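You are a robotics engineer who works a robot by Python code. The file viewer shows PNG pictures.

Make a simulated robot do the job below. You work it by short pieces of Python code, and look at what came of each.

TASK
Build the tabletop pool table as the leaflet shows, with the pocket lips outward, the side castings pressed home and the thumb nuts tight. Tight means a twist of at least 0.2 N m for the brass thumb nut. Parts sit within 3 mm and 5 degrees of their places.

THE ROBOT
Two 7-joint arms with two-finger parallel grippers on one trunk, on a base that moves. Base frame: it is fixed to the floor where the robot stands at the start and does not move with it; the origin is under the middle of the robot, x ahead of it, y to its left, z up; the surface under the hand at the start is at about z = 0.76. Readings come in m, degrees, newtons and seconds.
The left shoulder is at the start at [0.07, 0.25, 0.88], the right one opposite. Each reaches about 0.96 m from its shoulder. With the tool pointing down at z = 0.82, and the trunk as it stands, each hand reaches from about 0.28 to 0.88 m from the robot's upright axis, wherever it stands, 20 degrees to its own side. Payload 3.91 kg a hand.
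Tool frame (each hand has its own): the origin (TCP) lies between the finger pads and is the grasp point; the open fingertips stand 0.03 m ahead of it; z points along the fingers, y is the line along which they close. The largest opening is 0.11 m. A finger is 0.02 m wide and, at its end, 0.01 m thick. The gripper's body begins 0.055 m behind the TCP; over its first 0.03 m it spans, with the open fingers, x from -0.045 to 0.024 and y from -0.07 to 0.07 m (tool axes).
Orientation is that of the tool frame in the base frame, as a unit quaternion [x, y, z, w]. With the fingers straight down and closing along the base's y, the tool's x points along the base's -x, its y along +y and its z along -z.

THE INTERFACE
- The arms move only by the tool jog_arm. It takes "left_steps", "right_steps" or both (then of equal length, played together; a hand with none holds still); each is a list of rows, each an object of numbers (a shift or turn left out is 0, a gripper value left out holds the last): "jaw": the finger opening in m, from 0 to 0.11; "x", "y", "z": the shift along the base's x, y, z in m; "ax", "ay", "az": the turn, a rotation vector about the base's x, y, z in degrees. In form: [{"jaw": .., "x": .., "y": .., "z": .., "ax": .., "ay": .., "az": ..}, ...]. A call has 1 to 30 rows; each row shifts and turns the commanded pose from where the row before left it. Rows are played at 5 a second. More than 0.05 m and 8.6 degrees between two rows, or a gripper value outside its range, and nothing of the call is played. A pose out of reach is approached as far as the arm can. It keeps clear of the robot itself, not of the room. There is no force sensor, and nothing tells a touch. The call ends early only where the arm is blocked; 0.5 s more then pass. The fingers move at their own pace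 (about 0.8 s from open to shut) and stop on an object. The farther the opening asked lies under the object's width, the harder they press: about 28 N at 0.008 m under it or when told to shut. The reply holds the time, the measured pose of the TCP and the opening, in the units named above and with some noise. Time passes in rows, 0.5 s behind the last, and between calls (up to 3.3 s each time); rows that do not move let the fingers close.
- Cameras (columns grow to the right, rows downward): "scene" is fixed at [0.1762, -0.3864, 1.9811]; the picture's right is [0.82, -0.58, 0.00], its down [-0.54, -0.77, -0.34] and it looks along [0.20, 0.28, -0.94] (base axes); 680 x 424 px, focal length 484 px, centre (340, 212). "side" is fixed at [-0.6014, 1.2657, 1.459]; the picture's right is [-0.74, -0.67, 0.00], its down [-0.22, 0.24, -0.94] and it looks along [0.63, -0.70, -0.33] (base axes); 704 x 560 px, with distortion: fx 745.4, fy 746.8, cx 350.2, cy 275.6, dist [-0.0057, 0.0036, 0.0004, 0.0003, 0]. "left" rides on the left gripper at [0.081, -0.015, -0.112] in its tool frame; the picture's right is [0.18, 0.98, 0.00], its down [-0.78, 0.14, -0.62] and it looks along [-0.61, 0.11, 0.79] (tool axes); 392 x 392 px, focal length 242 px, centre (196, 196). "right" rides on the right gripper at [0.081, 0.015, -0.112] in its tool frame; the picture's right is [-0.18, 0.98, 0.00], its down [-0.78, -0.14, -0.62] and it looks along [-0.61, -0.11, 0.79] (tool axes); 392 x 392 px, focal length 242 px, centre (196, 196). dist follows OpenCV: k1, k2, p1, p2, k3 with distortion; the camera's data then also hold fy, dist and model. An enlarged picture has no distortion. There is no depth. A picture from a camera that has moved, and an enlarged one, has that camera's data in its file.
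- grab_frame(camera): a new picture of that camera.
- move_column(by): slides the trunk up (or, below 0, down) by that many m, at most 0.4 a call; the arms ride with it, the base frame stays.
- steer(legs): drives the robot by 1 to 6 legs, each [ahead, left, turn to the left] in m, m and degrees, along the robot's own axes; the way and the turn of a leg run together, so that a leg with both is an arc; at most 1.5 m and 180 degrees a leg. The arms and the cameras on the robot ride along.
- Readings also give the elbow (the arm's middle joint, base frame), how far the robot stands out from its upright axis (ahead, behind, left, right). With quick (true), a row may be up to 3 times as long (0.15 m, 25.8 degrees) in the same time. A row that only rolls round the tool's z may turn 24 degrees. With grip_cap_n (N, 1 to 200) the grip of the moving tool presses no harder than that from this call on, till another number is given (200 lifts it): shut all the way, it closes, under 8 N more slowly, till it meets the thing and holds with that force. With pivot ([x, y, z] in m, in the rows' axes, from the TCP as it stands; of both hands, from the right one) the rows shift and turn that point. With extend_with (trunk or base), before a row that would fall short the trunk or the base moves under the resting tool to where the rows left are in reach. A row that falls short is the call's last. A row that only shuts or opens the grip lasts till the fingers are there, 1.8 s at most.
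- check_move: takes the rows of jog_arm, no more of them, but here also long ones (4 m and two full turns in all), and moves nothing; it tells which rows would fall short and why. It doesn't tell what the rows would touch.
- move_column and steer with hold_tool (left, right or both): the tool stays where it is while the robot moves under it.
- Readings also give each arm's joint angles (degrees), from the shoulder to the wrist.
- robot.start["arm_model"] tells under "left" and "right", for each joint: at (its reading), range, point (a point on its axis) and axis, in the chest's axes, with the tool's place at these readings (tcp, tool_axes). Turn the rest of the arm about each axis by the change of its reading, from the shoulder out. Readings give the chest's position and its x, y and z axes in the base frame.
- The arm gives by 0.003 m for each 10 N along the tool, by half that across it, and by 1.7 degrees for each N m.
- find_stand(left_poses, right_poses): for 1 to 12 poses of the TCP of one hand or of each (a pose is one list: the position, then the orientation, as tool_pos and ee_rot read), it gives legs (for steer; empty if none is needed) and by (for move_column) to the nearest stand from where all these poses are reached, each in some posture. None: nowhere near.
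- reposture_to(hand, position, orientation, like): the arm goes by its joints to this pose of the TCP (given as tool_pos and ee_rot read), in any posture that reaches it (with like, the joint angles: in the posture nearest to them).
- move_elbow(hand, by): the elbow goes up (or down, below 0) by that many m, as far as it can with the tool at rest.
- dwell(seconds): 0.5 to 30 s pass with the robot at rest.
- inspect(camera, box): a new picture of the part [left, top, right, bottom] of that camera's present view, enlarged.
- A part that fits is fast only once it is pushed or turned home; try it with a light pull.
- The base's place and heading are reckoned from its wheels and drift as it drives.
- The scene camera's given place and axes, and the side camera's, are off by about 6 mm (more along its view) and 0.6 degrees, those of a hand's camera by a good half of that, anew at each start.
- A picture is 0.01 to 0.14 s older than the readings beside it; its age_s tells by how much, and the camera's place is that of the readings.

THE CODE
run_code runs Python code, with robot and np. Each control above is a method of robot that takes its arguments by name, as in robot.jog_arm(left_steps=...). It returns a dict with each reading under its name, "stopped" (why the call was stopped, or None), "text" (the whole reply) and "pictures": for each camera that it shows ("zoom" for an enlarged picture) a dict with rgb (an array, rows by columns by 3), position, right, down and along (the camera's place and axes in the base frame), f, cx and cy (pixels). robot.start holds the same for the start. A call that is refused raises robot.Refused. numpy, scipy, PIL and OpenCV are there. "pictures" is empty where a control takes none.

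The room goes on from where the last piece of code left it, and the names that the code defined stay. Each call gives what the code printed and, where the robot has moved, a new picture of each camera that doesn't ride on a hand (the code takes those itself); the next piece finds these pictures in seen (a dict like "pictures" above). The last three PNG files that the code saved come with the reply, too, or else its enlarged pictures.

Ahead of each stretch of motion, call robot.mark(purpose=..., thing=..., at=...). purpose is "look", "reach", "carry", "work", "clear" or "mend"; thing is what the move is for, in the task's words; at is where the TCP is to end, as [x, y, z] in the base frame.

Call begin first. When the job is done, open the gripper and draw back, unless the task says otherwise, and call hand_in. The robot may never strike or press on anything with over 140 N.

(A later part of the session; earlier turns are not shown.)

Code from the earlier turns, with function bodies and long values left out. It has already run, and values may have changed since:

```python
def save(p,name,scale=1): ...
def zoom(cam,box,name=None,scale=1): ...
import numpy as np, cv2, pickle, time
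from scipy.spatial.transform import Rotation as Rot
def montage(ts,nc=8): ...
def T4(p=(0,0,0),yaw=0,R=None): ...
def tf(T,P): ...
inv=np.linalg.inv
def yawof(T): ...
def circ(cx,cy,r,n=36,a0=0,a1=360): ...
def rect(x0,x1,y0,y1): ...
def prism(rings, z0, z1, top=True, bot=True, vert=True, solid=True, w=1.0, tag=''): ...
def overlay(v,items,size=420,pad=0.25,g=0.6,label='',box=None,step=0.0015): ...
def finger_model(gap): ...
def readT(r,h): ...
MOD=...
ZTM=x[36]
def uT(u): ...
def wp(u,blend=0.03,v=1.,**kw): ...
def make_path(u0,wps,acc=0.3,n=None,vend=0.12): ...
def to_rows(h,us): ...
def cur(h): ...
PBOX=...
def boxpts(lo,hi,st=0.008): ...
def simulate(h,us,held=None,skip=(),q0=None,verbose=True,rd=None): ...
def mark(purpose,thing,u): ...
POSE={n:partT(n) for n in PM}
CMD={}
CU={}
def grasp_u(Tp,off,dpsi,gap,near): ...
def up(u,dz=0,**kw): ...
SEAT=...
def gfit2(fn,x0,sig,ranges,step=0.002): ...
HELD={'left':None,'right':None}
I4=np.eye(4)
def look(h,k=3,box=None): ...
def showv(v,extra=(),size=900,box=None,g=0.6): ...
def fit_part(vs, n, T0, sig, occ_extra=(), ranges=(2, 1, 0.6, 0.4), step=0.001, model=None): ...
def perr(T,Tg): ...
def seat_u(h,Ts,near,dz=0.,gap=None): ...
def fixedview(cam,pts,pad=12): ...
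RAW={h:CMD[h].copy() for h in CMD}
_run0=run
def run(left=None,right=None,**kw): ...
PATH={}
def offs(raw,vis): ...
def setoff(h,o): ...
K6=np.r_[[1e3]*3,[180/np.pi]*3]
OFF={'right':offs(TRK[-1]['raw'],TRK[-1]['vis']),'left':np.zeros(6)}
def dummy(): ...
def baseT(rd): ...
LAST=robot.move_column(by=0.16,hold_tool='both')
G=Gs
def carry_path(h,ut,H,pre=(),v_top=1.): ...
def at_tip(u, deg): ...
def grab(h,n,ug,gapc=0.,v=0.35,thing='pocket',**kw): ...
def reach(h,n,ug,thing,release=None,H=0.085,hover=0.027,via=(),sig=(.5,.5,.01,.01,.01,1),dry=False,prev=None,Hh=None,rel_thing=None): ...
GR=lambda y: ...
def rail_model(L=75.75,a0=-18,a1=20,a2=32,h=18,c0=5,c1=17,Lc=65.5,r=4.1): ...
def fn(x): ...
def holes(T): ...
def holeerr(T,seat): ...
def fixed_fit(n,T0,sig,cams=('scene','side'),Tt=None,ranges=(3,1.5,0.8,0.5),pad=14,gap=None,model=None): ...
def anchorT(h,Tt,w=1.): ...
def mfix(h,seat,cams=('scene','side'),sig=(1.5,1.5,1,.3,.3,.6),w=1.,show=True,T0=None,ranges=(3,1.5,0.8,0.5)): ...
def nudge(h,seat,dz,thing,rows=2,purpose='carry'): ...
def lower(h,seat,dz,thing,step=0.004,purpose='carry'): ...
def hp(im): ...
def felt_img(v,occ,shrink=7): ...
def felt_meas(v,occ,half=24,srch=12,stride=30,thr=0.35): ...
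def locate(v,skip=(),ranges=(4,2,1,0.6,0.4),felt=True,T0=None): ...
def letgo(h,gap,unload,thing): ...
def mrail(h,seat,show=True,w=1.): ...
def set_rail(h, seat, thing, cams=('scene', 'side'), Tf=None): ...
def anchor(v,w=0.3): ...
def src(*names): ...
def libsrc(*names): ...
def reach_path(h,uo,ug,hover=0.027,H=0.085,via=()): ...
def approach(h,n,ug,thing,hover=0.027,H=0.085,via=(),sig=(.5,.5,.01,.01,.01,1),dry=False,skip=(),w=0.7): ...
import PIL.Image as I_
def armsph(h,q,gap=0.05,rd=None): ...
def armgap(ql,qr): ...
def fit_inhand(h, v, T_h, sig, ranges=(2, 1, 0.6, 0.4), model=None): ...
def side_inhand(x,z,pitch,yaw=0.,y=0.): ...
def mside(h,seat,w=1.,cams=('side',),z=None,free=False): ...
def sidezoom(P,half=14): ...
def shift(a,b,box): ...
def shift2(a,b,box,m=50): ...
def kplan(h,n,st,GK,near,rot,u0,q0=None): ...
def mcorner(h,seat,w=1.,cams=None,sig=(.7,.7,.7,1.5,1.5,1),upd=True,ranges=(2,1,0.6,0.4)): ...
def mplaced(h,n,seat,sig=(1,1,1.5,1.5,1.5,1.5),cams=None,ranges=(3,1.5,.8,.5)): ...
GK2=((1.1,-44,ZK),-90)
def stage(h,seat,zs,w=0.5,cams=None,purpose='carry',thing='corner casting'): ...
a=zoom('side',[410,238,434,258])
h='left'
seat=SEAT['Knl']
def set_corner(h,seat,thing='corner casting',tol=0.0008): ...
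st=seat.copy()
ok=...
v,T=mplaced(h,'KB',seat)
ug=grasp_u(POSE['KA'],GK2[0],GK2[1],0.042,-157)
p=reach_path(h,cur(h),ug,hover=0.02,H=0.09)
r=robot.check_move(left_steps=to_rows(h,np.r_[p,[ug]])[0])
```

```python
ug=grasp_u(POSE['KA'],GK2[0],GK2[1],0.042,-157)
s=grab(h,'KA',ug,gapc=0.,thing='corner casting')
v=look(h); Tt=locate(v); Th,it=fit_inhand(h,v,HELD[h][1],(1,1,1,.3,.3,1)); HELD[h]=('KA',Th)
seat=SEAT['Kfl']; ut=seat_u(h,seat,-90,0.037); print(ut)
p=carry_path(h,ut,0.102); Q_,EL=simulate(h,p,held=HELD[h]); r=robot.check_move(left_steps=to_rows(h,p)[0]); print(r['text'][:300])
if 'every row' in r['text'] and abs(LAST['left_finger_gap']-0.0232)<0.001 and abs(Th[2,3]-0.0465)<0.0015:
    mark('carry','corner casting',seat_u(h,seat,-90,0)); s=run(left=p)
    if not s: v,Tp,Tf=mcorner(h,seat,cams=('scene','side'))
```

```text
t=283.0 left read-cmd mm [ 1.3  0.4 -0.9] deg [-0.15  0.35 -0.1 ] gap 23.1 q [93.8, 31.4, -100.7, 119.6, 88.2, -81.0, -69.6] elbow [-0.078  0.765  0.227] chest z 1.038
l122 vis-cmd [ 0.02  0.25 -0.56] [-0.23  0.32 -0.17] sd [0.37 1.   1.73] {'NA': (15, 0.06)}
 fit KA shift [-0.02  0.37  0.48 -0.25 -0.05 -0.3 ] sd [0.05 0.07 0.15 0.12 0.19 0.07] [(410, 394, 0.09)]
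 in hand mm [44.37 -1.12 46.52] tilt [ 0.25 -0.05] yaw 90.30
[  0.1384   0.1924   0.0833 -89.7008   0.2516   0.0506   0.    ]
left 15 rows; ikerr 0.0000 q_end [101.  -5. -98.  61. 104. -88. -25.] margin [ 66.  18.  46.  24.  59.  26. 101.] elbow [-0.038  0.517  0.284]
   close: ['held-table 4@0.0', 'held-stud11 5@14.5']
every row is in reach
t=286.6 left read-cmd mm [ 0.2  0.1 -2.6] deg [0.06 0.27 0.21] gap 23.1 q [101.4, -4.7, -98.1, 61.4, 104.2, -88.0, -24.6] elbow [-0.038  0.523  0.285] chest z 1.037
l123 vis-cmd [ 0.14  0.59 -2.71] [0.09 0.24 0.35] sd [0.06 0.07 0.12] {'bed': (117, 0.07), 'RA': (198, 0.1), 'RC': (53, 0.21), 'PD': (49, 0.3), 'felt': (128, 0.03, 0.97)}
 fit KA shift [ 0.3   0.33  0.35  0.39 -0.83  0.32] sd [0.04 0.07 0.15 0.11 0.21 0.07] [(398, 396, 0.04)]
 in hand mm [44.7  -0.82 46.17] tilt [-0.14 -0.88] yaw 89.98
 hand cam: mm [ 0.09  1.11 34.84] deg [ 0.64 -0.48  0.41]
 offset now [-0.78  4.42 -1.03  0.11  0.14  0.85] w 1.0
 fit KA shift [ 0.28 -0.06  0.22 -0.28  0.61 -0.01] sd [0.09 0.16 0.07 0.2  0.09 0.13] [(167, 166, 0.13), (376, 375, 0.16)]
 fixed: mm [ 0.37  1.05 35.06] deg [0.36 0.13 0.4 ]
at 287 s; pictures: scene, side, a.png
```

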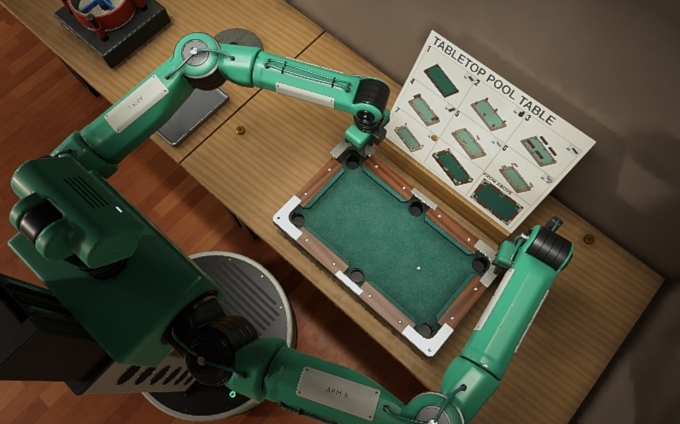

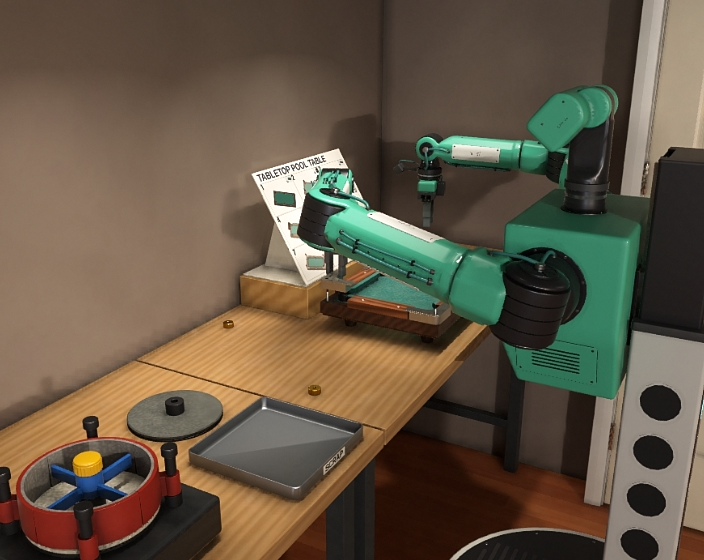

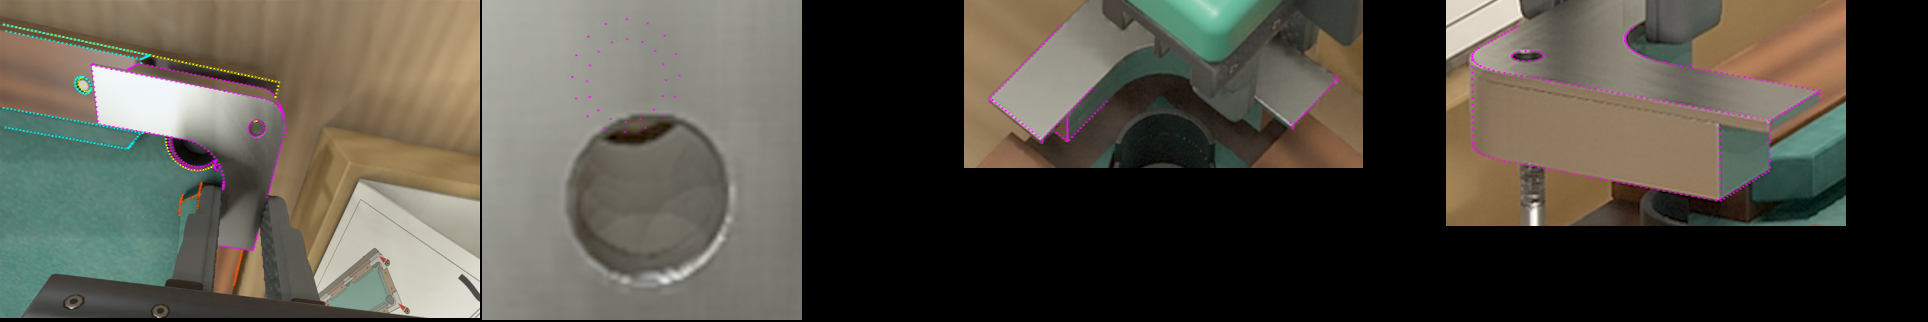

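```python
Tm=Tp.copy(); Tm[:3,3]=(Tp[:3,3]+Tf[:3,3])/2; Tm[:3,:3]=Rot.from_matrix(np.array([Tp[:3,:3],Tf[:3,:3],Tf[:3,:3]])).mean().as_matrix(); HELD[h]=('KA',inv(v['Tt'])@Tm)
st=seat.copy(); st[:2,3]+=[0.0001,0.00055]
ok=True
for zs in ((0.0340,0.0328,0.031,0.028,0.024,0.0208),(0.0195,0.0175,0.0155),(0.0135,0.011)):
    ok,v,Tp=stage(h,st,zs,w=0.4)
    if not ok: print('STUCK'); break
if ok: ok,v,Tp=stage(h,st,(0.008,0.005,0.002,0.0003),w=0)
print(ok)
```

```text
t=288.0 left read-cmd mm [-0.4 -1.2  2.1] deg [-0.11  0.21 -0.43] gap 23.1 q [100.4, -4.5, -98.4, 62.2, 103.2, -86.8, -24.5] elbow [-0.04   0.522  0.278] chest z 1.037
l124 vis-cmd [-0.4  -0.89  1.89] [-0.1   0.18 -0.37] sd [0.06 0.07 0.12] {'bed': (119, 0.08), 'RA': (189, 0.12), 'RC': (53, 0.23), 'PD': (59, 0.29), 'felt': (97, 0.03, 0.96)}
 fit KA shift [-0.12  0.07 -0.01  0.24 -0.62  0.06] sd [0.05 0.07 0.16 0.11 0.21 0.07] [(396, 394, 0.04)]
 in hand mm [44.74 -0.81 46.06] tilt [-0.19 -1.08] yaw 89.93
 hand cam: mm [-0.15 -0.68 22.82] deg [ 0.41 -0.99 -0.04]
STUCK
False
at 288 s; pictures: scene, side, a.png
```

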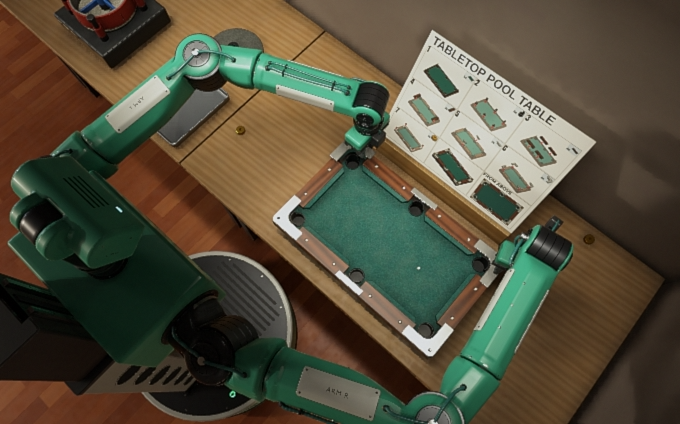

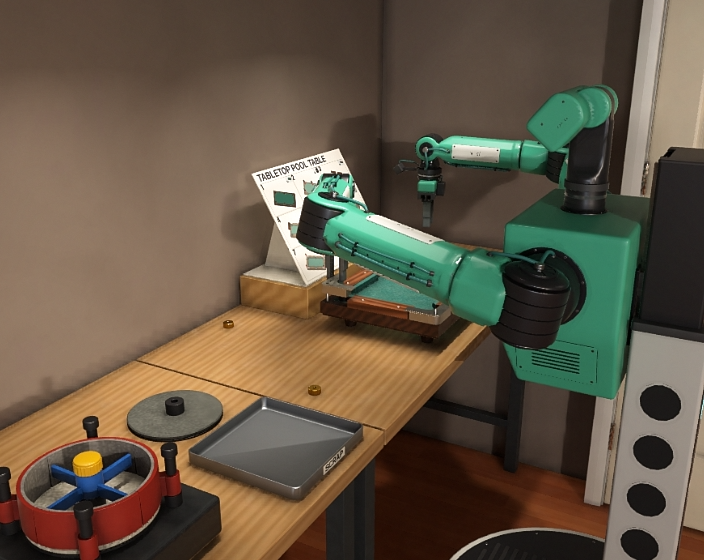

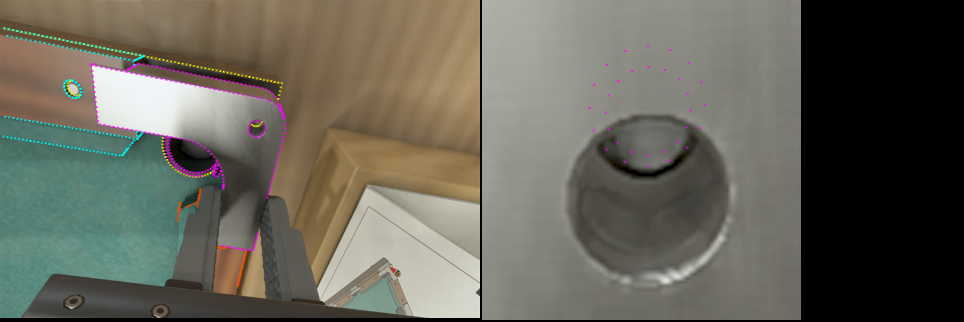

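```python
anchor(v,0.9)
for zs in ((0.0208,0.0195,0.0175,0.0155),(0.0135,0.011)):
    ok,v,Tp=stage(h,st,zs,w=0.4)
    if not ok: print('STUCK'); break
if ok: ok,v,Tp=stage(h,st,(0.008,0.005,0.002,0.0003),w=0)
print(ok)
```

```text
offset now [-1.18  3.52  0.86  0.29 -0.22  0.74] w 0.9
t=289.1 left read-cmd mm [ 0.4  1.2 -0.3] deg [-0.02 -0.15  0.02] gap 23.1 q [99.6, -4.3, -98.4, 62.1, 103.0, -86.4, -24.8] elbow [-0.033  0.524  0.274] chest z 1.037
l125 vis-cmd [ 0.68  0.1  -0.41] [-0.06 -0.16  0.03] sd [0.06 0.07 0.12] {'bed': (124, 0.09), 'RA': (182, 0.13), 'RC': (58, 0.22), 'PD': (73, 0.28), 'felt': (91, 0.03, 0.97)}
 fit KA shift [-0.15  0.07 -0.04  0.22 -0.65  0.09] sd [0.05 0.07 0.16 0.11 0.21 0.07] [(396, 394, 0.04)]
 in hand mm [44.74 -0.83 46.1 ] tilt [-0.18 -1.12] yaw 89.90
 hand cam: mm [ 0.56  0.04 14.93] deg [ 0.06 -0.62  0.03]
 offset now [-0.46  3.71  0.26  0.12 -0.16  0.66] w 0.4
t=289.7 left read-cmd mm [-0.4 -1.1  0.6] deg [-0.02 -0.08 -0.07] gap 23.1 q [99.3, -4.2, -98.5, 62.5, 102.7, -86.1, -24.5] elbow [-0.037  0.523  0.271] chest z 1.037
l126 vis-cmd [-0.31 -0.06  0.03] [-0.11 -0.09 -0.03] sd [0.05 0.06 0.11] {'bed': (135, 0.07), 'RA': (179, 0.12), 'RC': (58, 0.19), 'PD': (73, 0.26), 'felt': (78, 0.04, 0.96)}
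 fit KA shift [-0.04  0.07  0.08  0.28 -0.3  -0.08] sd [0.05 0.08 0.18 0.12 0.24 0.08] [(398, 395, 0.06)]
 in hand mm [44.74 -0.72 45.97] tilt [-0.23 -0.77] yaw 90.07
 hand cam: mm [-0.24 -0.05 11.04] deg [ 0.19 -0.33 -0.19]
 offset now [-1.18  3.6   0.53  0.14 -0.2   0.5 ] w 0.4
t=290.8 left read-cmd mm [ 1.4 -0.4  0.6] deg [-0.11 -0.08 -0.07] gap 23.1 q [98.4, -4.1, -98.8, 62.7, 102.1, -85.4, -24.4] elbow [-0.034  0.525  0.267] chest z 1.037
l127 vis-cmd [-0.46  0.    0.53] [-0.13 -0.14 -0.08] sd [0.05 0.05 0.1 ] {'bed': (111, 0.07), 'RA': (164, 0.1), 'RC': (52, 0.24), 'PD': (100, 0.21), 'felt': (63, 0.03, 0.95)}
 fit KA shift [ 0.02  0.15  0.28  0.31 -0.63  0.05] sd [0.05 0.07 0.17 0.12 0.23 0.07] [(388, 379, 0.06)]
 in hand mm [44.82 -0.67 45.78] tilt [-0.26 -1.09] yaw 89.94
 hand cam: mm [-0.29  0.04  0.99] deg [ 0.16 -0.7  -0.07]
True
at 291 s; pictures: scene, side, a.png
```

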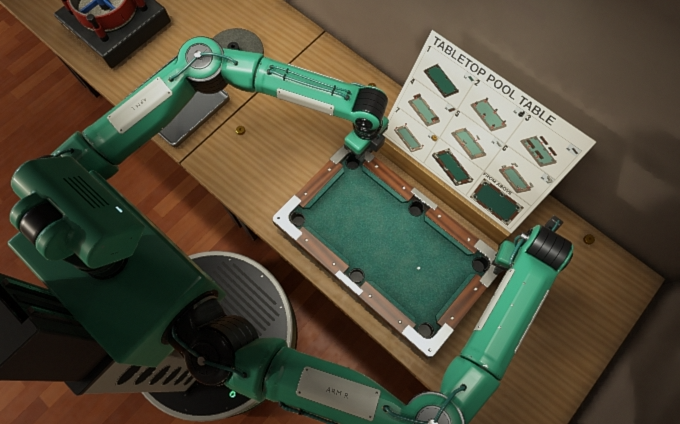

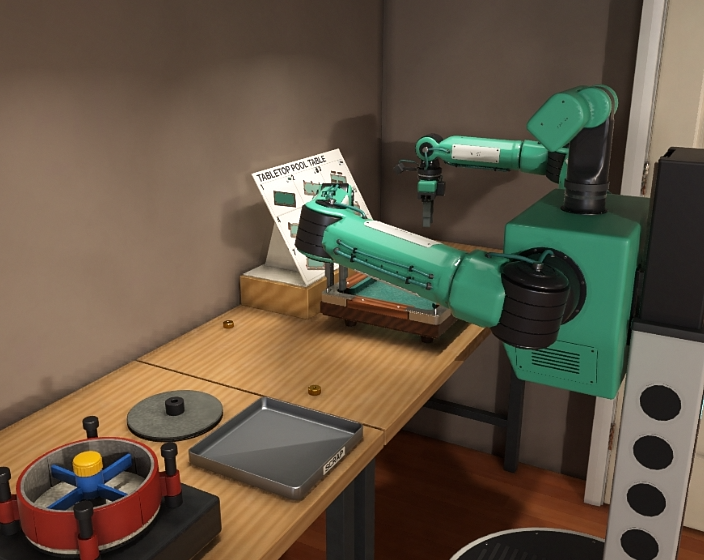

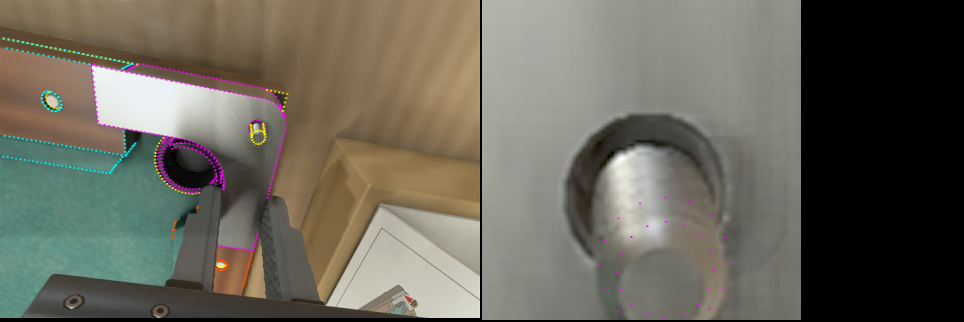

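```python
HELD[h]=None; POSE['KA']=seat.copy(); letgo(h,0.036,0.003,'corner casting')
v,T=mplaced(h,'KA',seat); POSE['KA']=T4([*T[:2,3],0],yawof(T))
ZN=33.2
def nut_u(P,psi,gap,z=ZN): return np.r_[P[0,3],P[1,3],P[2,3]+z/1000,psi,0,0,gap]
ug=nut_u(POSE['NA'],25,0.042); print(ug)
p=reach_path(h,cur(h),ug,hover=0.022,H=0.09); Q_,EL=simulate(h,np.r_[p,[ug]],skip=['KA','NA'])
r=robot.check_move(left_steps=to_rows(h,np.r_[p,[ug]])[0]); print(r['text'][:300])
if 'every row' in r['text'] and T[2,3]<0.0012: v=approach(h,'NA',ug,'thumb nut',hover=0.022,H=0.09,sig=(1,1,.01,.01,.01,.01))
save(zoom('left',[150,100,250,200]),'b.png')
```

```text
t=291.6 left read-cmd mm [ 0.9 -0.5  0.8] deg [-0.11 -0.15  0.02] gap 36.5 q [99.7, -4.3, -99.9, 62.5, 103.8, -85.1, -24.8] elbow [-0.034  0.525  0.268] chest z 1.035
l128 vis-cmd [0.01 0.84 0.36] [-0.16 -0.13 -0.04] sd [0.05 0.06 0.11] {'bed': (126, 0.09), 'RA': (170, 0.1), 'RC': (53, 0.22), 'PD': (102, 0.18), 'felt': (57, 0.04, 0.97)}
 fit KA shift [-0.23  0.32  0.24  0.57 -0.97 -0.23] sd [0.05 0.07 0.17 0.12 0.22 0.07] [(468, 461, 0.07)]
KA hand cam mm [-0.23  0.32  0.24] deg [ 0.57 -0.97 -0.23]
[-0.006   0.5297 -0.037  25.      0.      0.      0.042 ]
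left 23 rows; ikerr 0.0000 q_end [ 107.   46. -120.  119.   93.  -69.   94.] margin [52. 19. 27. 24. 56. 28. 78.] elbow [-0.148  0.846  0.284]
   close: ['finger-table 3@22.5', 'finger-RC_0 7@0.0', 'finger-PD_1 8@0.0']
every row is in reach
t=296.4 left read-cmd mm [ 1.  -0.6 -0.7] deg [-0.02 -0.09 -0.25] gap 41.3 q [109.3, 46.4, -118.3, 119.6, 94.5, -71.2, 94.1] elbow [-0.153  0.851  0.298] chest z 1.037
l129 vis-cmd [ 1.39  0.37 -1.5 ] [-0.07 -0.04 -0.15] sd [0.37 0.17 0.67] {'NA': (81, 0.14)}
 offset now [ 0.4   4.   -0.98  0.    0.09  0.29] w 0.7
 fit NA shift [ 0.02  0.    0.    0.   -0.   -0.  ] sd [0.06 0.06 0.01 0.01 0.01 0.01] [(159, 154, 0.14)]
at 296 s; pictures: scene, side, a.png, b.png
```

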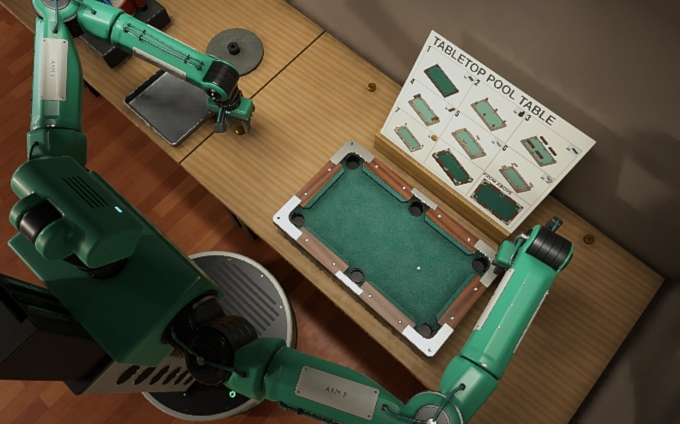

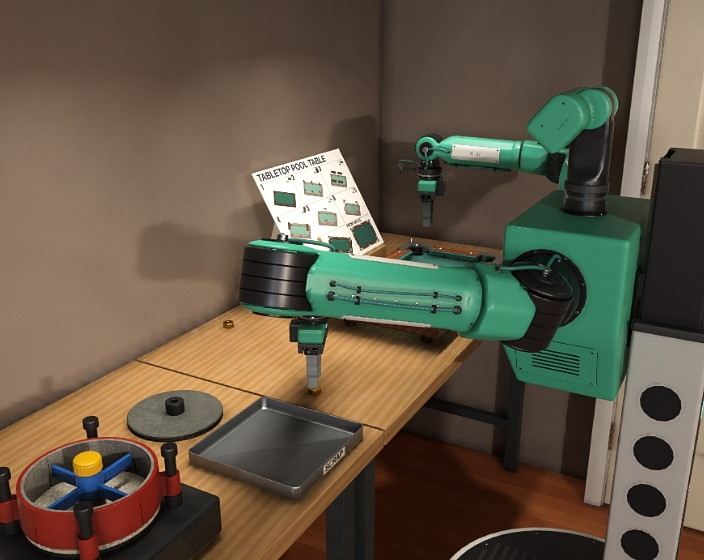

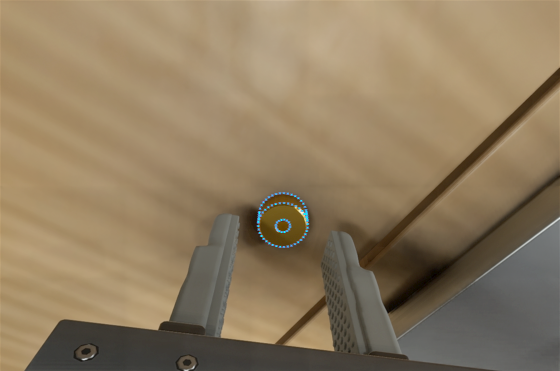

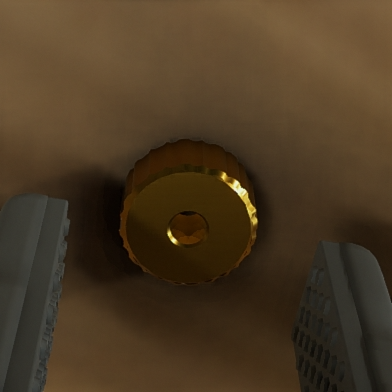

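```python
def tips(gap):
    g=gap*500; return [prism([rect(-10.8,10.8,*sorted([s*g,s*(g+10.5)]))],5,30.5,top=True,bot=False) for s in (1,-1)]
Tt=v['Tt']; gap=LAST[h+'_finger_gap']
pts=np.r_[tf(Tt,boxpts([-.012,-.03,0],[.012,.03,.031],0.05)),tf(POSE['NA'],boxpts(*PBOX['N'][0],0.05))]
vs=[fixedview(c,pts,4) for c in ('scene','side')]
for w_ in vs: w_['mask'][:]=True
Tn,it=fit_part(vs,'NA',POSE['NA'],(1,1,.3,.01,.01,.01),occ_extra=[(finger_model(gap),Tt)]); print(perr(Tn,POSE['NA']))
save(montage([overlay(w_,[i,(tips(gap),Tt,())],size=600,pad=0.1) for w_,i in zip(vs,it)],2),'a.png')
```

```text
fit NA shift [-0.32  0.05 -0.15 -0.   -0.    0.  ] sd [0.09 0.09 0.09 0.01 0.01 0.01] [(129, 124, 0.29), (102, 97, 0.17)]
mm [-0.3   0.13 -0.15] deg [-0. -0.  0.]
at 296 s; pictures: a.png
```

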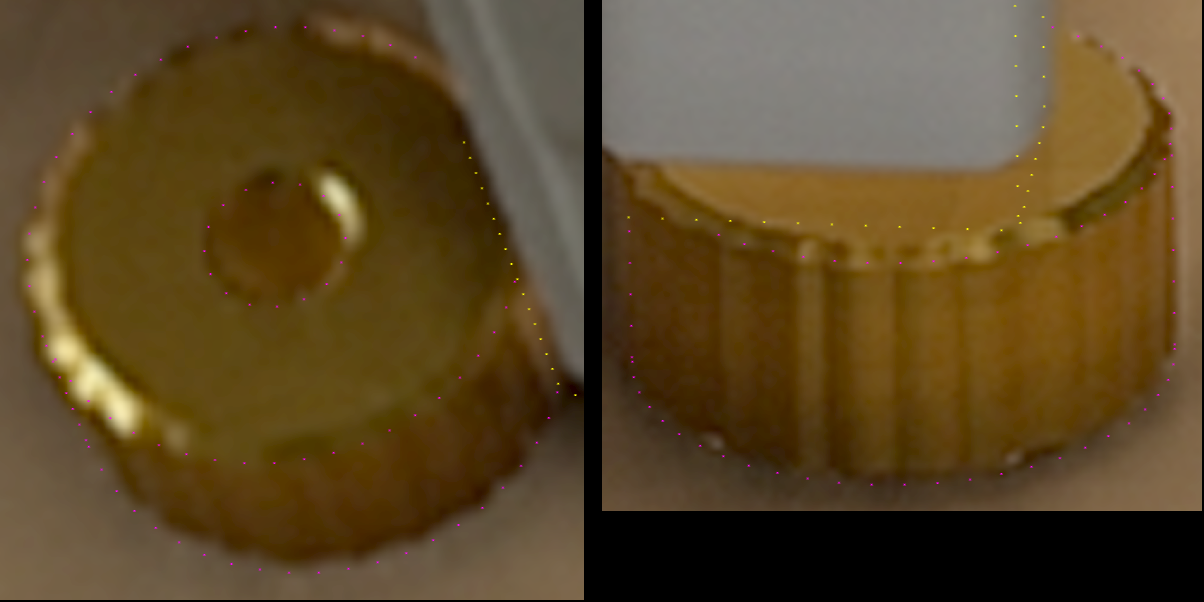

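```python
libsrc('gfit2','prism')
def padslabs(gap):
    g=gap*500; return [prism([rect(-10.6,10.6,*sorted([s*g,s*(g+2.5)]))],-20,30.3,top=True,bot=False) for s in (1,-1)]
def joint_tool(h,v,Tn,cams=('scene','side'),sz=1.5,size=500,model=None):
    Tt=v['Tt']; gap=LAST[h+'_finger_gap']; mo=model or MOD['N']
    pts=np.r_[tf(Tt,boxpts([-.014,-gap/2-.012,-.01],[.014,gap/2+.012,.033],0.05)),tf(Tn,boxpts(*PBOX['N'][0],0.05))]
    vs=[fixedview(c,pts,2) for c in cams]
    for w_ in vs: w_['mask'][:]=True
    g=gap*500; body=[prism([rect(-10,10,*sorted([s*(g+2.6),s*(g+9.5)]))],-60,29) for s in (1,-1)]+[prism([rect(-45,25,-72,72)],-110,-54)]
    def items(x):
        T=T4(x)@Tt; return [(v,mo,T4(-x)@Tn,[(finger_model(gap),Tt)])]+[(w_,padslabs(gap),T,[(body,T),(mo,Tn)]) for w_ in vs]
    x,cov,info=gfit2(items,np.zeros(3),[.0015,.0015,sz/1000],(2.5,1.5,.8,.5),0.001); print('tool shift',(x*1e3).round(2),'sd',(np.sqrt(np.diag(cov))*1e3).round(2),info)
    it=items(x); save(montage([overlay(i[0],[i[1:]],size=size,pad=0.15) for i in it],3),'a.png'); return T4(x)@Tt
POSE['NA']=Tn.copy(); POSE['NA'][2,3]=ZTM
Tj=joint_tool(h,v,POSE['NA']); print((inv(Tj)@POSE['NA'])[:3,3]*1000, (offs(RAW[h],Tj)*K6).round(2))
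```

```text
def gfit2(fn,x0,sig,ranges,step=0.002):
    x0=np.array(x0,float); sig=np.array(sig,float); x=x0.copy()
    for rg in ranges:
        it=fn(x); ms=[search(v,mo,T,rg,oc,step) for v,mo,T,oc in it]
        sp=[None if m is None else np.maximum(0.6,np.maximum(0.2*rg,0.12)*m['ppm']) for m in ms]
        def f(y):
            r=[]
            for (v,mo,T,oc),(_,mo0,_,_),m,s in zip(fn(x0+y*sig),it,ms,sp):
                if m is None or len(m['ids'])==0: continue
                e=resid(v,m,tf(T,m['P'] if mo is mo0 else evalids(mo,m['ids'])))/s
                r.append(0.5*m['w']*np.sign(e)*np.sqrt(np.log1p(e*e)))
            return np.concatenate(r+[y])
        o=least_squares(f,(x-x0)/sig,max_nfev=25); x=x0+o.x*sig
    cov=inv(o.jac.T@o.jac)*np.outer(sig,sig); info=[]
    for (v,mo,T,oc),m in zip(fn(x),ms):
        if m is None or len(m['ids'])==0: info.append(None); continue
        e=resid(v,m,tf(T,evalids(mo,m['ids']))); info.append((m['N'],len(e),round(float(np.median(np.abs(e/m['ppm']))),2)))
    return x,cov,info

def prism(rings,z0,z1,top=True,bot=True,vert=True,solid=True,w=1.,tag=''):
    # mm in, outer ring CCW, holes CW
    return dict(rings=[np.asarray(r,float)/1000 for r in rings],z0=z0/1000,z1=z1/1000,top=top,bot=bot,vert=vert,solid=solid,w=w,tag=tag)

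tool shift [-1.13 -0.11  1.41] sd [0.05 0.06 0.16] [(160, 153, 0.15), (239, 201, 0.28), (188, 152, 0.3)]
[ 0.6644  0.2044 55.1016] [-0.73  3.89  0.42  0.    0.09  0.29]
at 296 s; pictures: a.png
```

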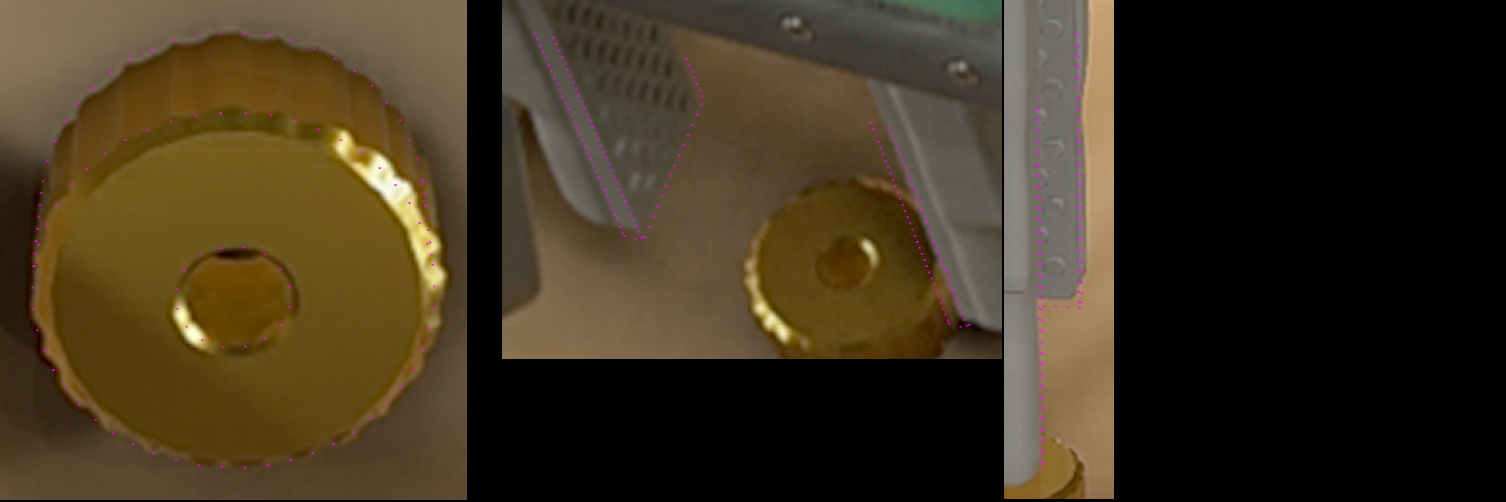

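```python
o=OFF[h].copy(); o[:3]=[-0.00095,0.00385,0.001]; setoff(h,o)
ug=nut_u(POSE['NA'],25,0.042)
s=grab(h,'NA',ug,gapc=0.,thing='thumb nut')
v=look(h); Tt=locate(v); Th,it=fit_inhand(h,v,HELD[h][1],(1,1,1,.1,.1,.01))
a=zoom('side',[298,368,332,400]); save(a,'b.png'); save(overlay(v,it,size=500,pad=0.3),'a.png')
```

```text
Traceback (most recent call last):
  File "code174", line 3, in <module>
    s=grab(h,'NA',ug,gapc=0.,thing='thumb nut')
  File "code77", line 4, in grab
    mark('reach',thing,ug); s=run(**{h:us},**kw); HELD[h]=(n,inv(uT(ug))@POSE[n]); return s
                              ~~~^^^^^^^^^^^^^^^
  File "code44", line 6, in run
    b={h:CMD[h].copy() for h in CMD}; s=_run0(left,right,**kw)
                                        ~~~~~^^^^^^^^^^^^^^^^^
Refused: row 1 steps farther than a row can; nothing moved
at 296 s; pictures: scene, side
```

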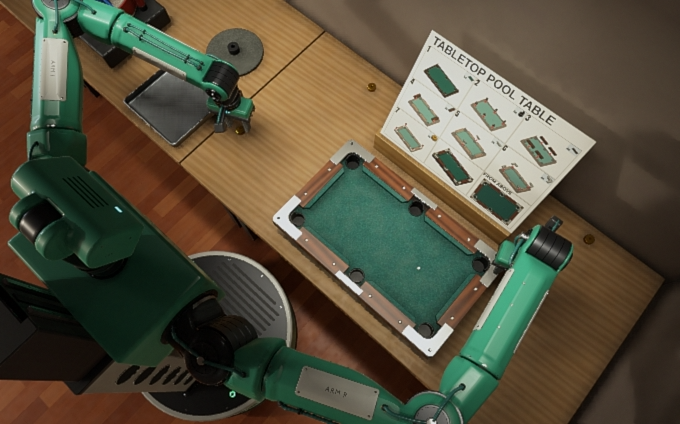

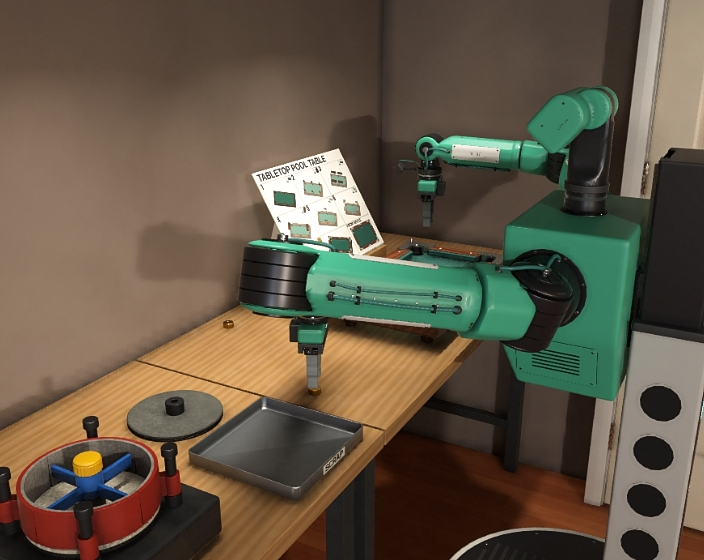

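```python
print(h,cur(h),ug,CU[h]); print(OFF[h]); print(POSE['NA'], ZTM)
u0=cur(h); us=make_path(u0,[wp(ug,0.01,0.45,dz=0.55*(u0[2]-ug[2])),wp(ug,0,.35)],vend=0.05); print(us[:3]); print(to_rows(h,us)[0][:2]); libsrc('to_rows'); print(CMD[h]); print(np.linalg.det(CMD[h][:3,:3]), np.linalg.det(RAW[h][:3,:3])); dummy()
```

```text
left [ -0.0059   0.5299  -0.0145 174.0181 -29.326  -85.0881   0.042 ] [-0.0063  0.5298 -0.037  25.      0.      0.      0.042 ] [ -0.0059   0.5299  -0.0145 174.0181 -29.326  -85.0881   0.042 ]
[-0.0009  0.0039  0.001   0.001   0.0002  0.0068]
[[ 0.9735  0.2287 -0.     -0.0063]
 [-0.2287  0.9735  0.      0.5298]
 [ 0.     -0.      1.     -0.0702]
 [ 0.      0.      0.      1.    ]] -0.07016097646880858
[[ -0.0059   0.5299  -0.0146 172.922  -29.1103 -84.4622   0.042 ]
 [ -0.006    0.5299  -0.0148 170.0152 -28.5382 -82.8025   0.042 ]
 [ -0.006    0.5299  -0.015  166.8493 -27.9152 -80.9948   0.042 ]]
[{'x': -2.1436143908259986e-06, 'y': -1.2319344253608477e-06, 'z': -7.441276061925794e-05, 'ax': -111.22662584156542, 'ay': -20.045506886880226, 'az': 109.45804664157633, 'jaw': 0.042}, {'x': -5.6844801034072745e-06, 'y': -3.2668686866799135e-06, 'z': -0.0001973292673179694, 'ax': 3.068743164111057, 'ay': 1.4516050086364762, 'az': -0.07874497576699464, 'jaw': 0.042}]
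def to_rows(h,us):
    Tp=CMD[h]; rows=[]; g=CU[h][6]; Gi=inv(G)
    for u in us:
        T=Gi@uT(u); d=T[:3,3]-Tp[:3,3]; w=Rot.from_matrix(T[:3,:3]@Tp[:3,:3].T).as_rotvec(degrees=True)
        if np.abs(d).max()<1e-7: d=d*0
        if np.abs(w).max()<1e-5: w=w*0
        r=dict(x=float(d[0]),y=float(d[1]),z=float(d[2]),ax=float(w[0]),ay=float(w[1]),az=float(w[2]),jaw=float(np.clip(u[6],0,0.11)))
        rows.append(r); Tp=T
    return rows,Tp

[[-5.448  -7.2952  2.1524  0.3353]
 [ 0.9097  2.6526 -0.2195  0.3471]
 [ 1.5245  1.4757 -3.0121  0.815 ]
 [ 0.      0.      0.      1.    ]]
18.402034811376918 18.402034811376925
at 296 s; pictures: z.png
```

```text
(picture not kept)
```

```python
def orth(T):
    U_,_,Vt_=np.linalg.svd(T[:3,:3]); T=T.copy(); T[:3,:3]=U_@Vt_; return T
for k_ in RAW:
    print(k_,np.linalg.svd(RAW[k_][:3,:3])[1]); RAW[k_]=orth(RAW[k_])
    d=Rot.from_matrix(readT(LAST,k_)[:3,:3]@RAW[k_][:3,:3].T).as_rotvec(degrees=True); print(' read-raw deg',d.round(2),'mm',((readT(LAST,k_)-RAW[k_])[:3,3]*1000).round(1))
CU['left'][3]=25; setoff('left',OFF['left']); print(cur('left'),cur('right'),CU['right'])
def run(left=None,right=None,**kw):
    b={h:CMD[h].copy() for h in CMD}; s=_run0(left,right,**kw)
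    for h in CMD:
        RAW[h]=orth(T4(RAW[h][:3,3]+CMD[h][:3,3]-b[h][:3,3],R=CMD[h][:3,:3]@b[h][:3,:3].T@RAW[h][:3,:3]))
    for h,u in(('left',left),('right',right)):
        if u is not None: PATH[h]=np.array(u)
    return s
print(np.linalg.svd(G[:3,:3])[1],[np.linalg.svd(CMD[k][:3,:3])[1] for k in CMD],[ (n,np.abs(np.linalg.svd(POSE[n][:3,:3])[1]-1).max()) for n in POSE if np.abs(np.linalg.svd(POSE[n][:3,:3])[1]-1).max()>1e-9])
dummy()
```

```text
left [10.117   2.4751  0.7349]
 read-raw deg [-0.04 -0.01  0.34] mm [-0.7  3.  -0.1]
right [1.0155 1.0098 1.0057]
 read-raw deg [-0.23  0.32 -0.17] mm [-1.3  5.5  0.5]
[-0.0059  0.5299 -0.0145 25.0302  0.0154 -0.2355  0.042 ] [   0.1     -0.26     0.105 -165.       0.       0.       0.04 ] [   0.1     -0.26     0.105 -165.       0.       0.       0.04 ]
[1. 1. 1.] [array([1., 1., 1.]), array([1., 1., 1.])] []
at 296 s; pictures: z.png
```

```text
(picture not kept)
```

```python
ug=nut_u(POSE['NA'],25,0.042)
s=grab(h,'NA',ug,gapc=0.,thing='thumb nut')
v=look(h); Tt=locate(v); Th,it=fit_inhand(h,v,HELD[h][1],(1,1,1,.1,.1,.01))
a=zoom('side',[298,368,332,400]); save(a,'b.png'); save(overlay(v,it,size=500,pad=0.3),'a.png')
```

```text
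t=297.9 left read-cmd mm [ 1.2 -1.   1.1] deg [-0.28  0.09  0.23] gap 22.9 q [106.8, 46.0, -119.0, 119.0, 92.3, -69.8, 94.5] elbow [-0.149  0.847  0.282] chest z 1.037
l130 vis-cmd [1.17 0.12 0.42] [-0.27  0.08  0.23] sd [2. 2. 2.] {}
 fit NA shift [-0.04  0.13 -0.15  0.01 -0.02  0.  ] sd [0.18 0.23 0.45 0.1  0.1  0.01] [(105, 104, 0.14)]
 in hand mm [-0.05  0.13 33.35] tilt [0.02 0.01] yaw -141.78
at 298 s; pictures: scene, side, b.png, a.png
```

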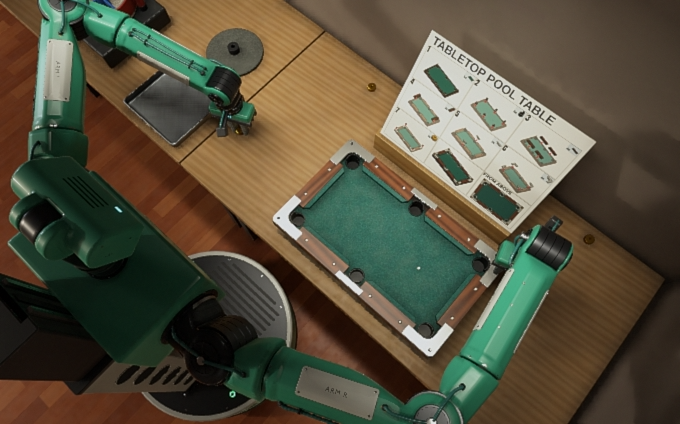

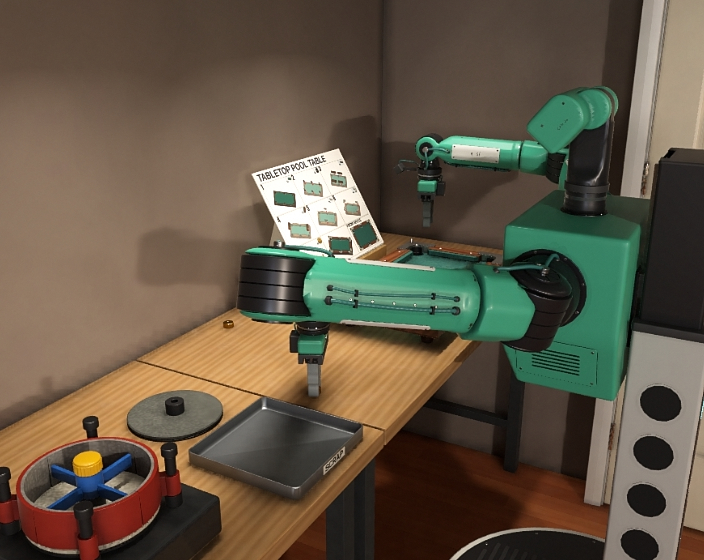

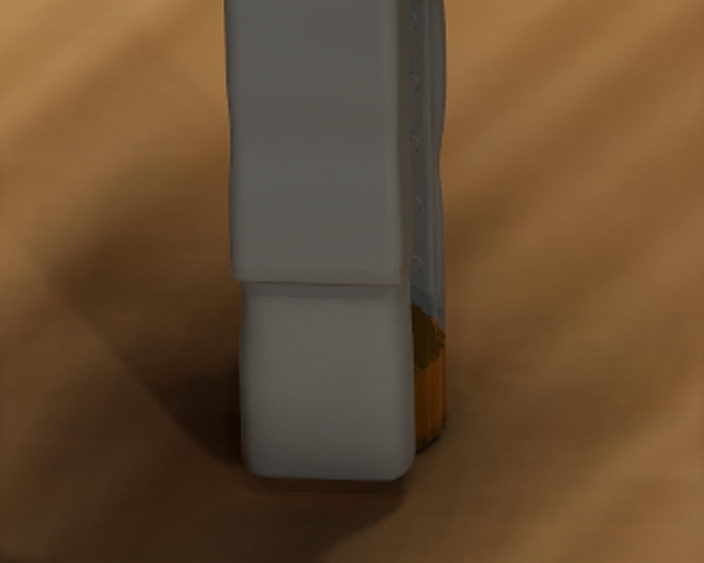

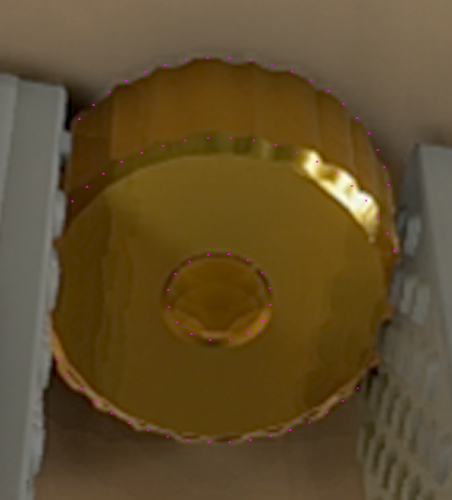

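```python
HELD[h]=('NA',T4([0,0,0.0333],R=np.diag([1,-1,-1.])))
seat=SEAT['Nnl']; ZS=0.032
ut=np.array([seat[0,3],seat[1,3],ZS+0.0045+0.0333,60,0,0,0.]); p=carry_path(h,ut,0.095); Q_,EL=simulate(h,p,held=HELD[h])
sw=np.array([up(ut,z=0.055,psi=ps) for ps in np.arange(60,-280,-12.)]); Q2,_=simulate(h,sw,q0=Q_[-1],skip=['NA']); print(Q2[[0,-1]].round())
r=robot.check_move(left_steps=to_rows(h,np.r_[p[::-1][::3][::-1],sw[::3]])[0]); print(r['text'][:600]); print([l for l in LAST['text'].split('\n') if 'allow' in l])
```

```text
left 16 rows; ikerr 0.0000 q_end [ 120.    3. -106.  116.  113.  -66.  163.] margin [48. 26. 28. 22. 49. 35.  9.] elbow [-0.078  0.573  0.405]
   close: ['held-table 3@0.0', 'held-stud-11 4@15.5', 'finger-table 6@0.0', 'finger-stud-11 8@15.5']
left 29 rows; ikerr 0.0000 q_end [  96.    6.  -89.  116.   96.  -89. -166.] margin [51. 25. 39. 28. 52. 26.  6.] elbow [-0.029  0.591  0.249]
   close: ['finger-stud-11 -3@0.0', 'finger-KB_0 4@0.0', 'finger-KB_1 4@0.0']
[[ 119.    2. -108.  116.  112.  -64.  164.]
 [  96.    6.  -89.  116.   96.  -89. -166.]]
every row is in reach
["left joints allow a turn about the tool's z of: [260.0, -80.0]"]
at 298 s; pictures: scene, side
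```

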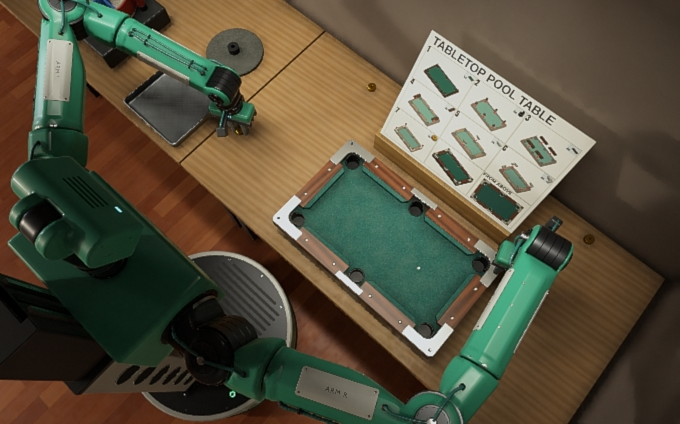

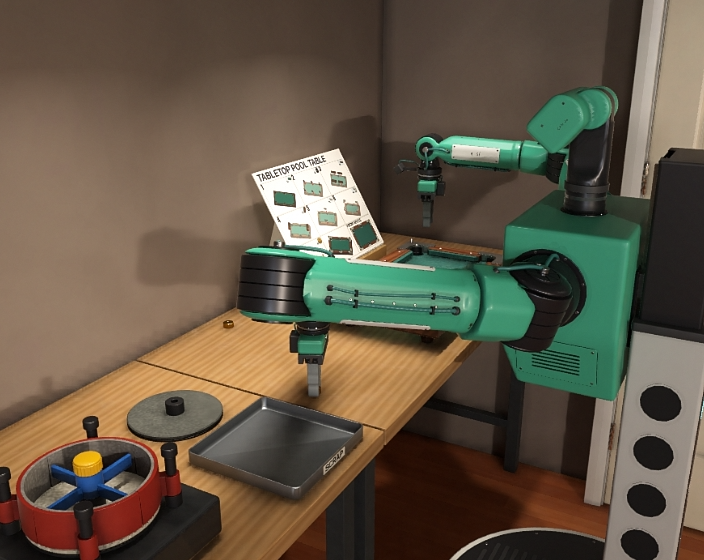

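```python
def mnut(h,seat,w=1.,cams=('side',),sig=(.7,.7,.7,1,1,.01),show=True):
    n=HELD[h][0]; v=look(h); Tt=locate(v); Th,it=fit_inhand(h,v,HELD[h][1],sig); Tp=Tt@HELD[h][1]
    f=lambda T:(np.r_[T[:2,3]-seat[:2,3],T[2,3]]*1000).round(2)
    print(' nut nominal',f(Tp),'fitted',f(Tt@Th),'tilt',np.degrees(Tp[:2,2]).round(2))
    if w: anchor(v,w)
    ts=[showv(v,it,size=450),overlay(v,it,size=330,pad=0.3)]; Tf=None; gap=LAST[h+'_finger_gap']
    c=seat[:2,3]*1000; stud=[prism([circ(*c,3,24)],21.3,31.2,bot=False)]
    for c_ in cams:
        pts=np.r_[tf(Tp,boxpts([-.02,-.02,0],[.02,.02,.02],0.05)),tf(seat,[[0,0,0]])]; w_=fixedview(c_,pts,2); w_['mask'][:]=True
        ts.append(overlay(w_,[(MOD['N'],Tp,[(finger_model(gap),Tt)]),(stud,I4,[(MOD['N'],Tp),(finger_model(gap),Tt)])],size=450,box=[100,20,600,520] if c_=='side' else [130,0,550,420]))
    if show: save(montage(ts,4),'a.png')
    return v,Tp
ut[3]=58; p=carry_path(h,ut,0.095); mark('carry','thumb nut',up(ut,z=0.0215+0.0333)); s=run(left=p)
if not s: v,Tp=mnut(h,seat)
```

```text
t=301.6 left read-cmd mm [ 0.4 -1.5 -0.4] deg [-0.16 -0.21 -0.1 ] gap 22.9 q [120.5, 3.0, -106.2, 115.8, 113.2, -65.4, 161.2] elbow [-0.081  0.575  0.407] chest z 1.038
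l131 vis-cmd [-0.43  0.03  0.27] [-0.21 -0.41  0.01] sd [0.08 0.06 0.15] {'bed': (78, 0.17), 'RA': (187, 0.06), 'RB': (91, 0.26), 'KB': (201, 0.13), 'PB': (108, 0.3), 'felt': (45, 0.11, 0.96)}
 fit NA shift [-0.41 -0.19 -0.77  0.26  0.07 -0.  ] sd [0.28 0.14 0.45 0.72 0.65 0.01] [(105, 100, 0.19)]
 in hand mm [-0.41  0.19 34.07] tilt [0.07 0.26] yaw -0.00
 nut nominal [-0.43 -0.2  36.77] fitted [-0.37  0.24 36.  ] tilt [0.01 0.41]
 offset now [-1.38  3.88  1.27 -0.36  0.06  0.18] w 1.0
at 302 s; pictures: scene, side, a.png
```

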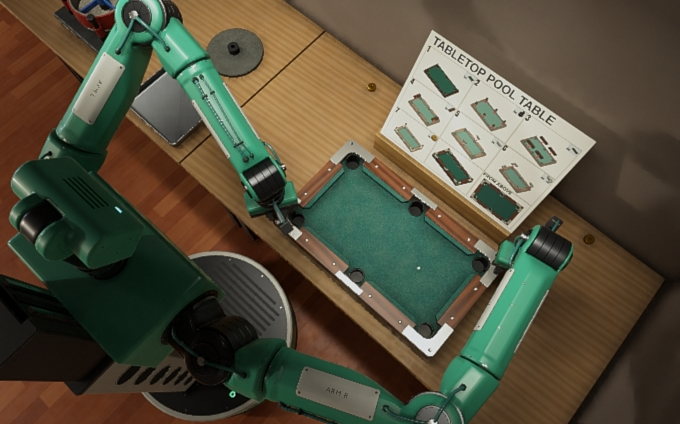

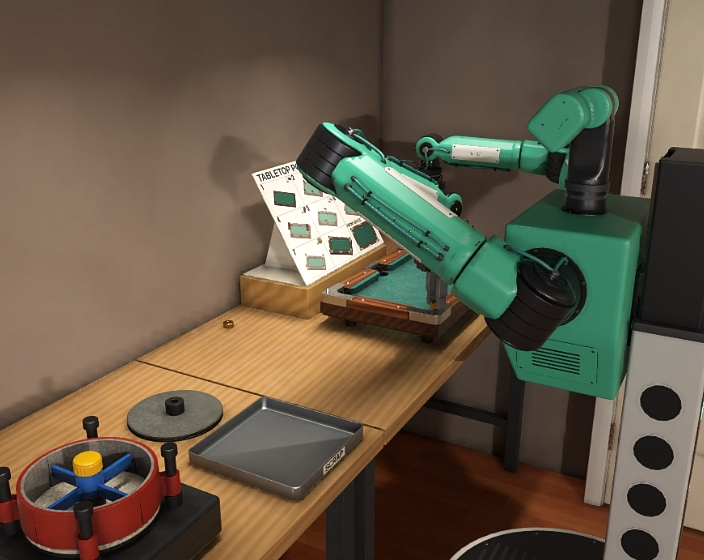

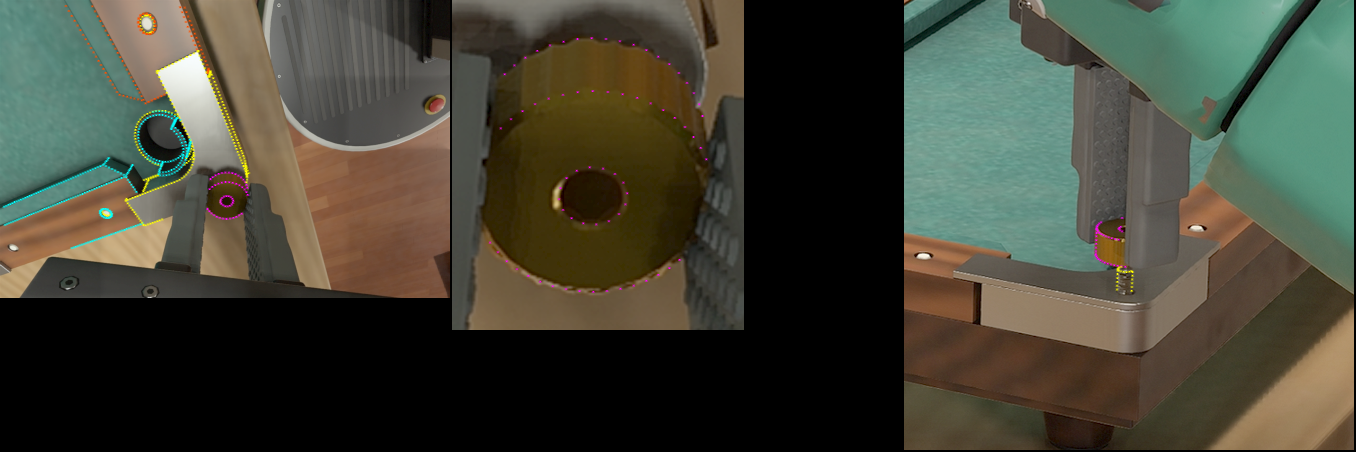

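```python
BN=[422,284,452,318]
def nz(h,seat,z,psi=None,gap=0.):
    u=np.array([seat[0,3],seat[1,3],z+HELD[h][1][2,3],cur(h)[3] if psi is None else psi,0,0,gap]); u[:2]-=(uT(u)[:3,:3]@np.r_[HELD[h][1][:2,3],0])[:2]; return u
n0=zoom('side',BN)['rgb']
s=run(left=np.array([nz(h,seat,z) for z in (0.0345,0.033,0.0317,0.0303,0.029)]))
v,Tp=mnut(h,seat,w=0); n1=zoom('side',BN)['rgb']; I_.fromarray(np.hstack([n0,n1])).save('b.png')
```

```text
t=302.9 left read-cmd mm [ 1.  -0.7  0.1] deg [0.05 0.38 0.27] gap 22.9 q [119.8, 2.5, -106.8, 115.4, 112.9, -65.4, 161.1] elbow [-0.077  0.571  0.405] chest z 1.038
l132 vis-cmd [ 0.19 -0.17  0.54] [0.02 0.07 0.44] sd [0.08 0.06 0.15] {'bed': (82, 0.17), 'RA': (171, 0.06), 'RB': (92, 0.24), 'KB': (198, 0.14), 'PB': (103, 0.27), 'felt': (39, 0.12, 0.97)}
 fit NA shift [-0.44 -0.17 -0.8  -0.05  0.33 -0.  ] sd [0.28 0.16 0.45 0.72 0.59 0.01] [(105, 100, 0.2)]
 in hand mm [-0.44  0.17 34.1 ] tilt [ 0.33 -0.05] yaw 0.00
 nut nominal [-0.06 -0.13 29.54] fitted [ 0.02  0.33 28.74] tilt [ 0.44 -0.07]
at 303 s; pictures: scene, side, a.png, b.png
```

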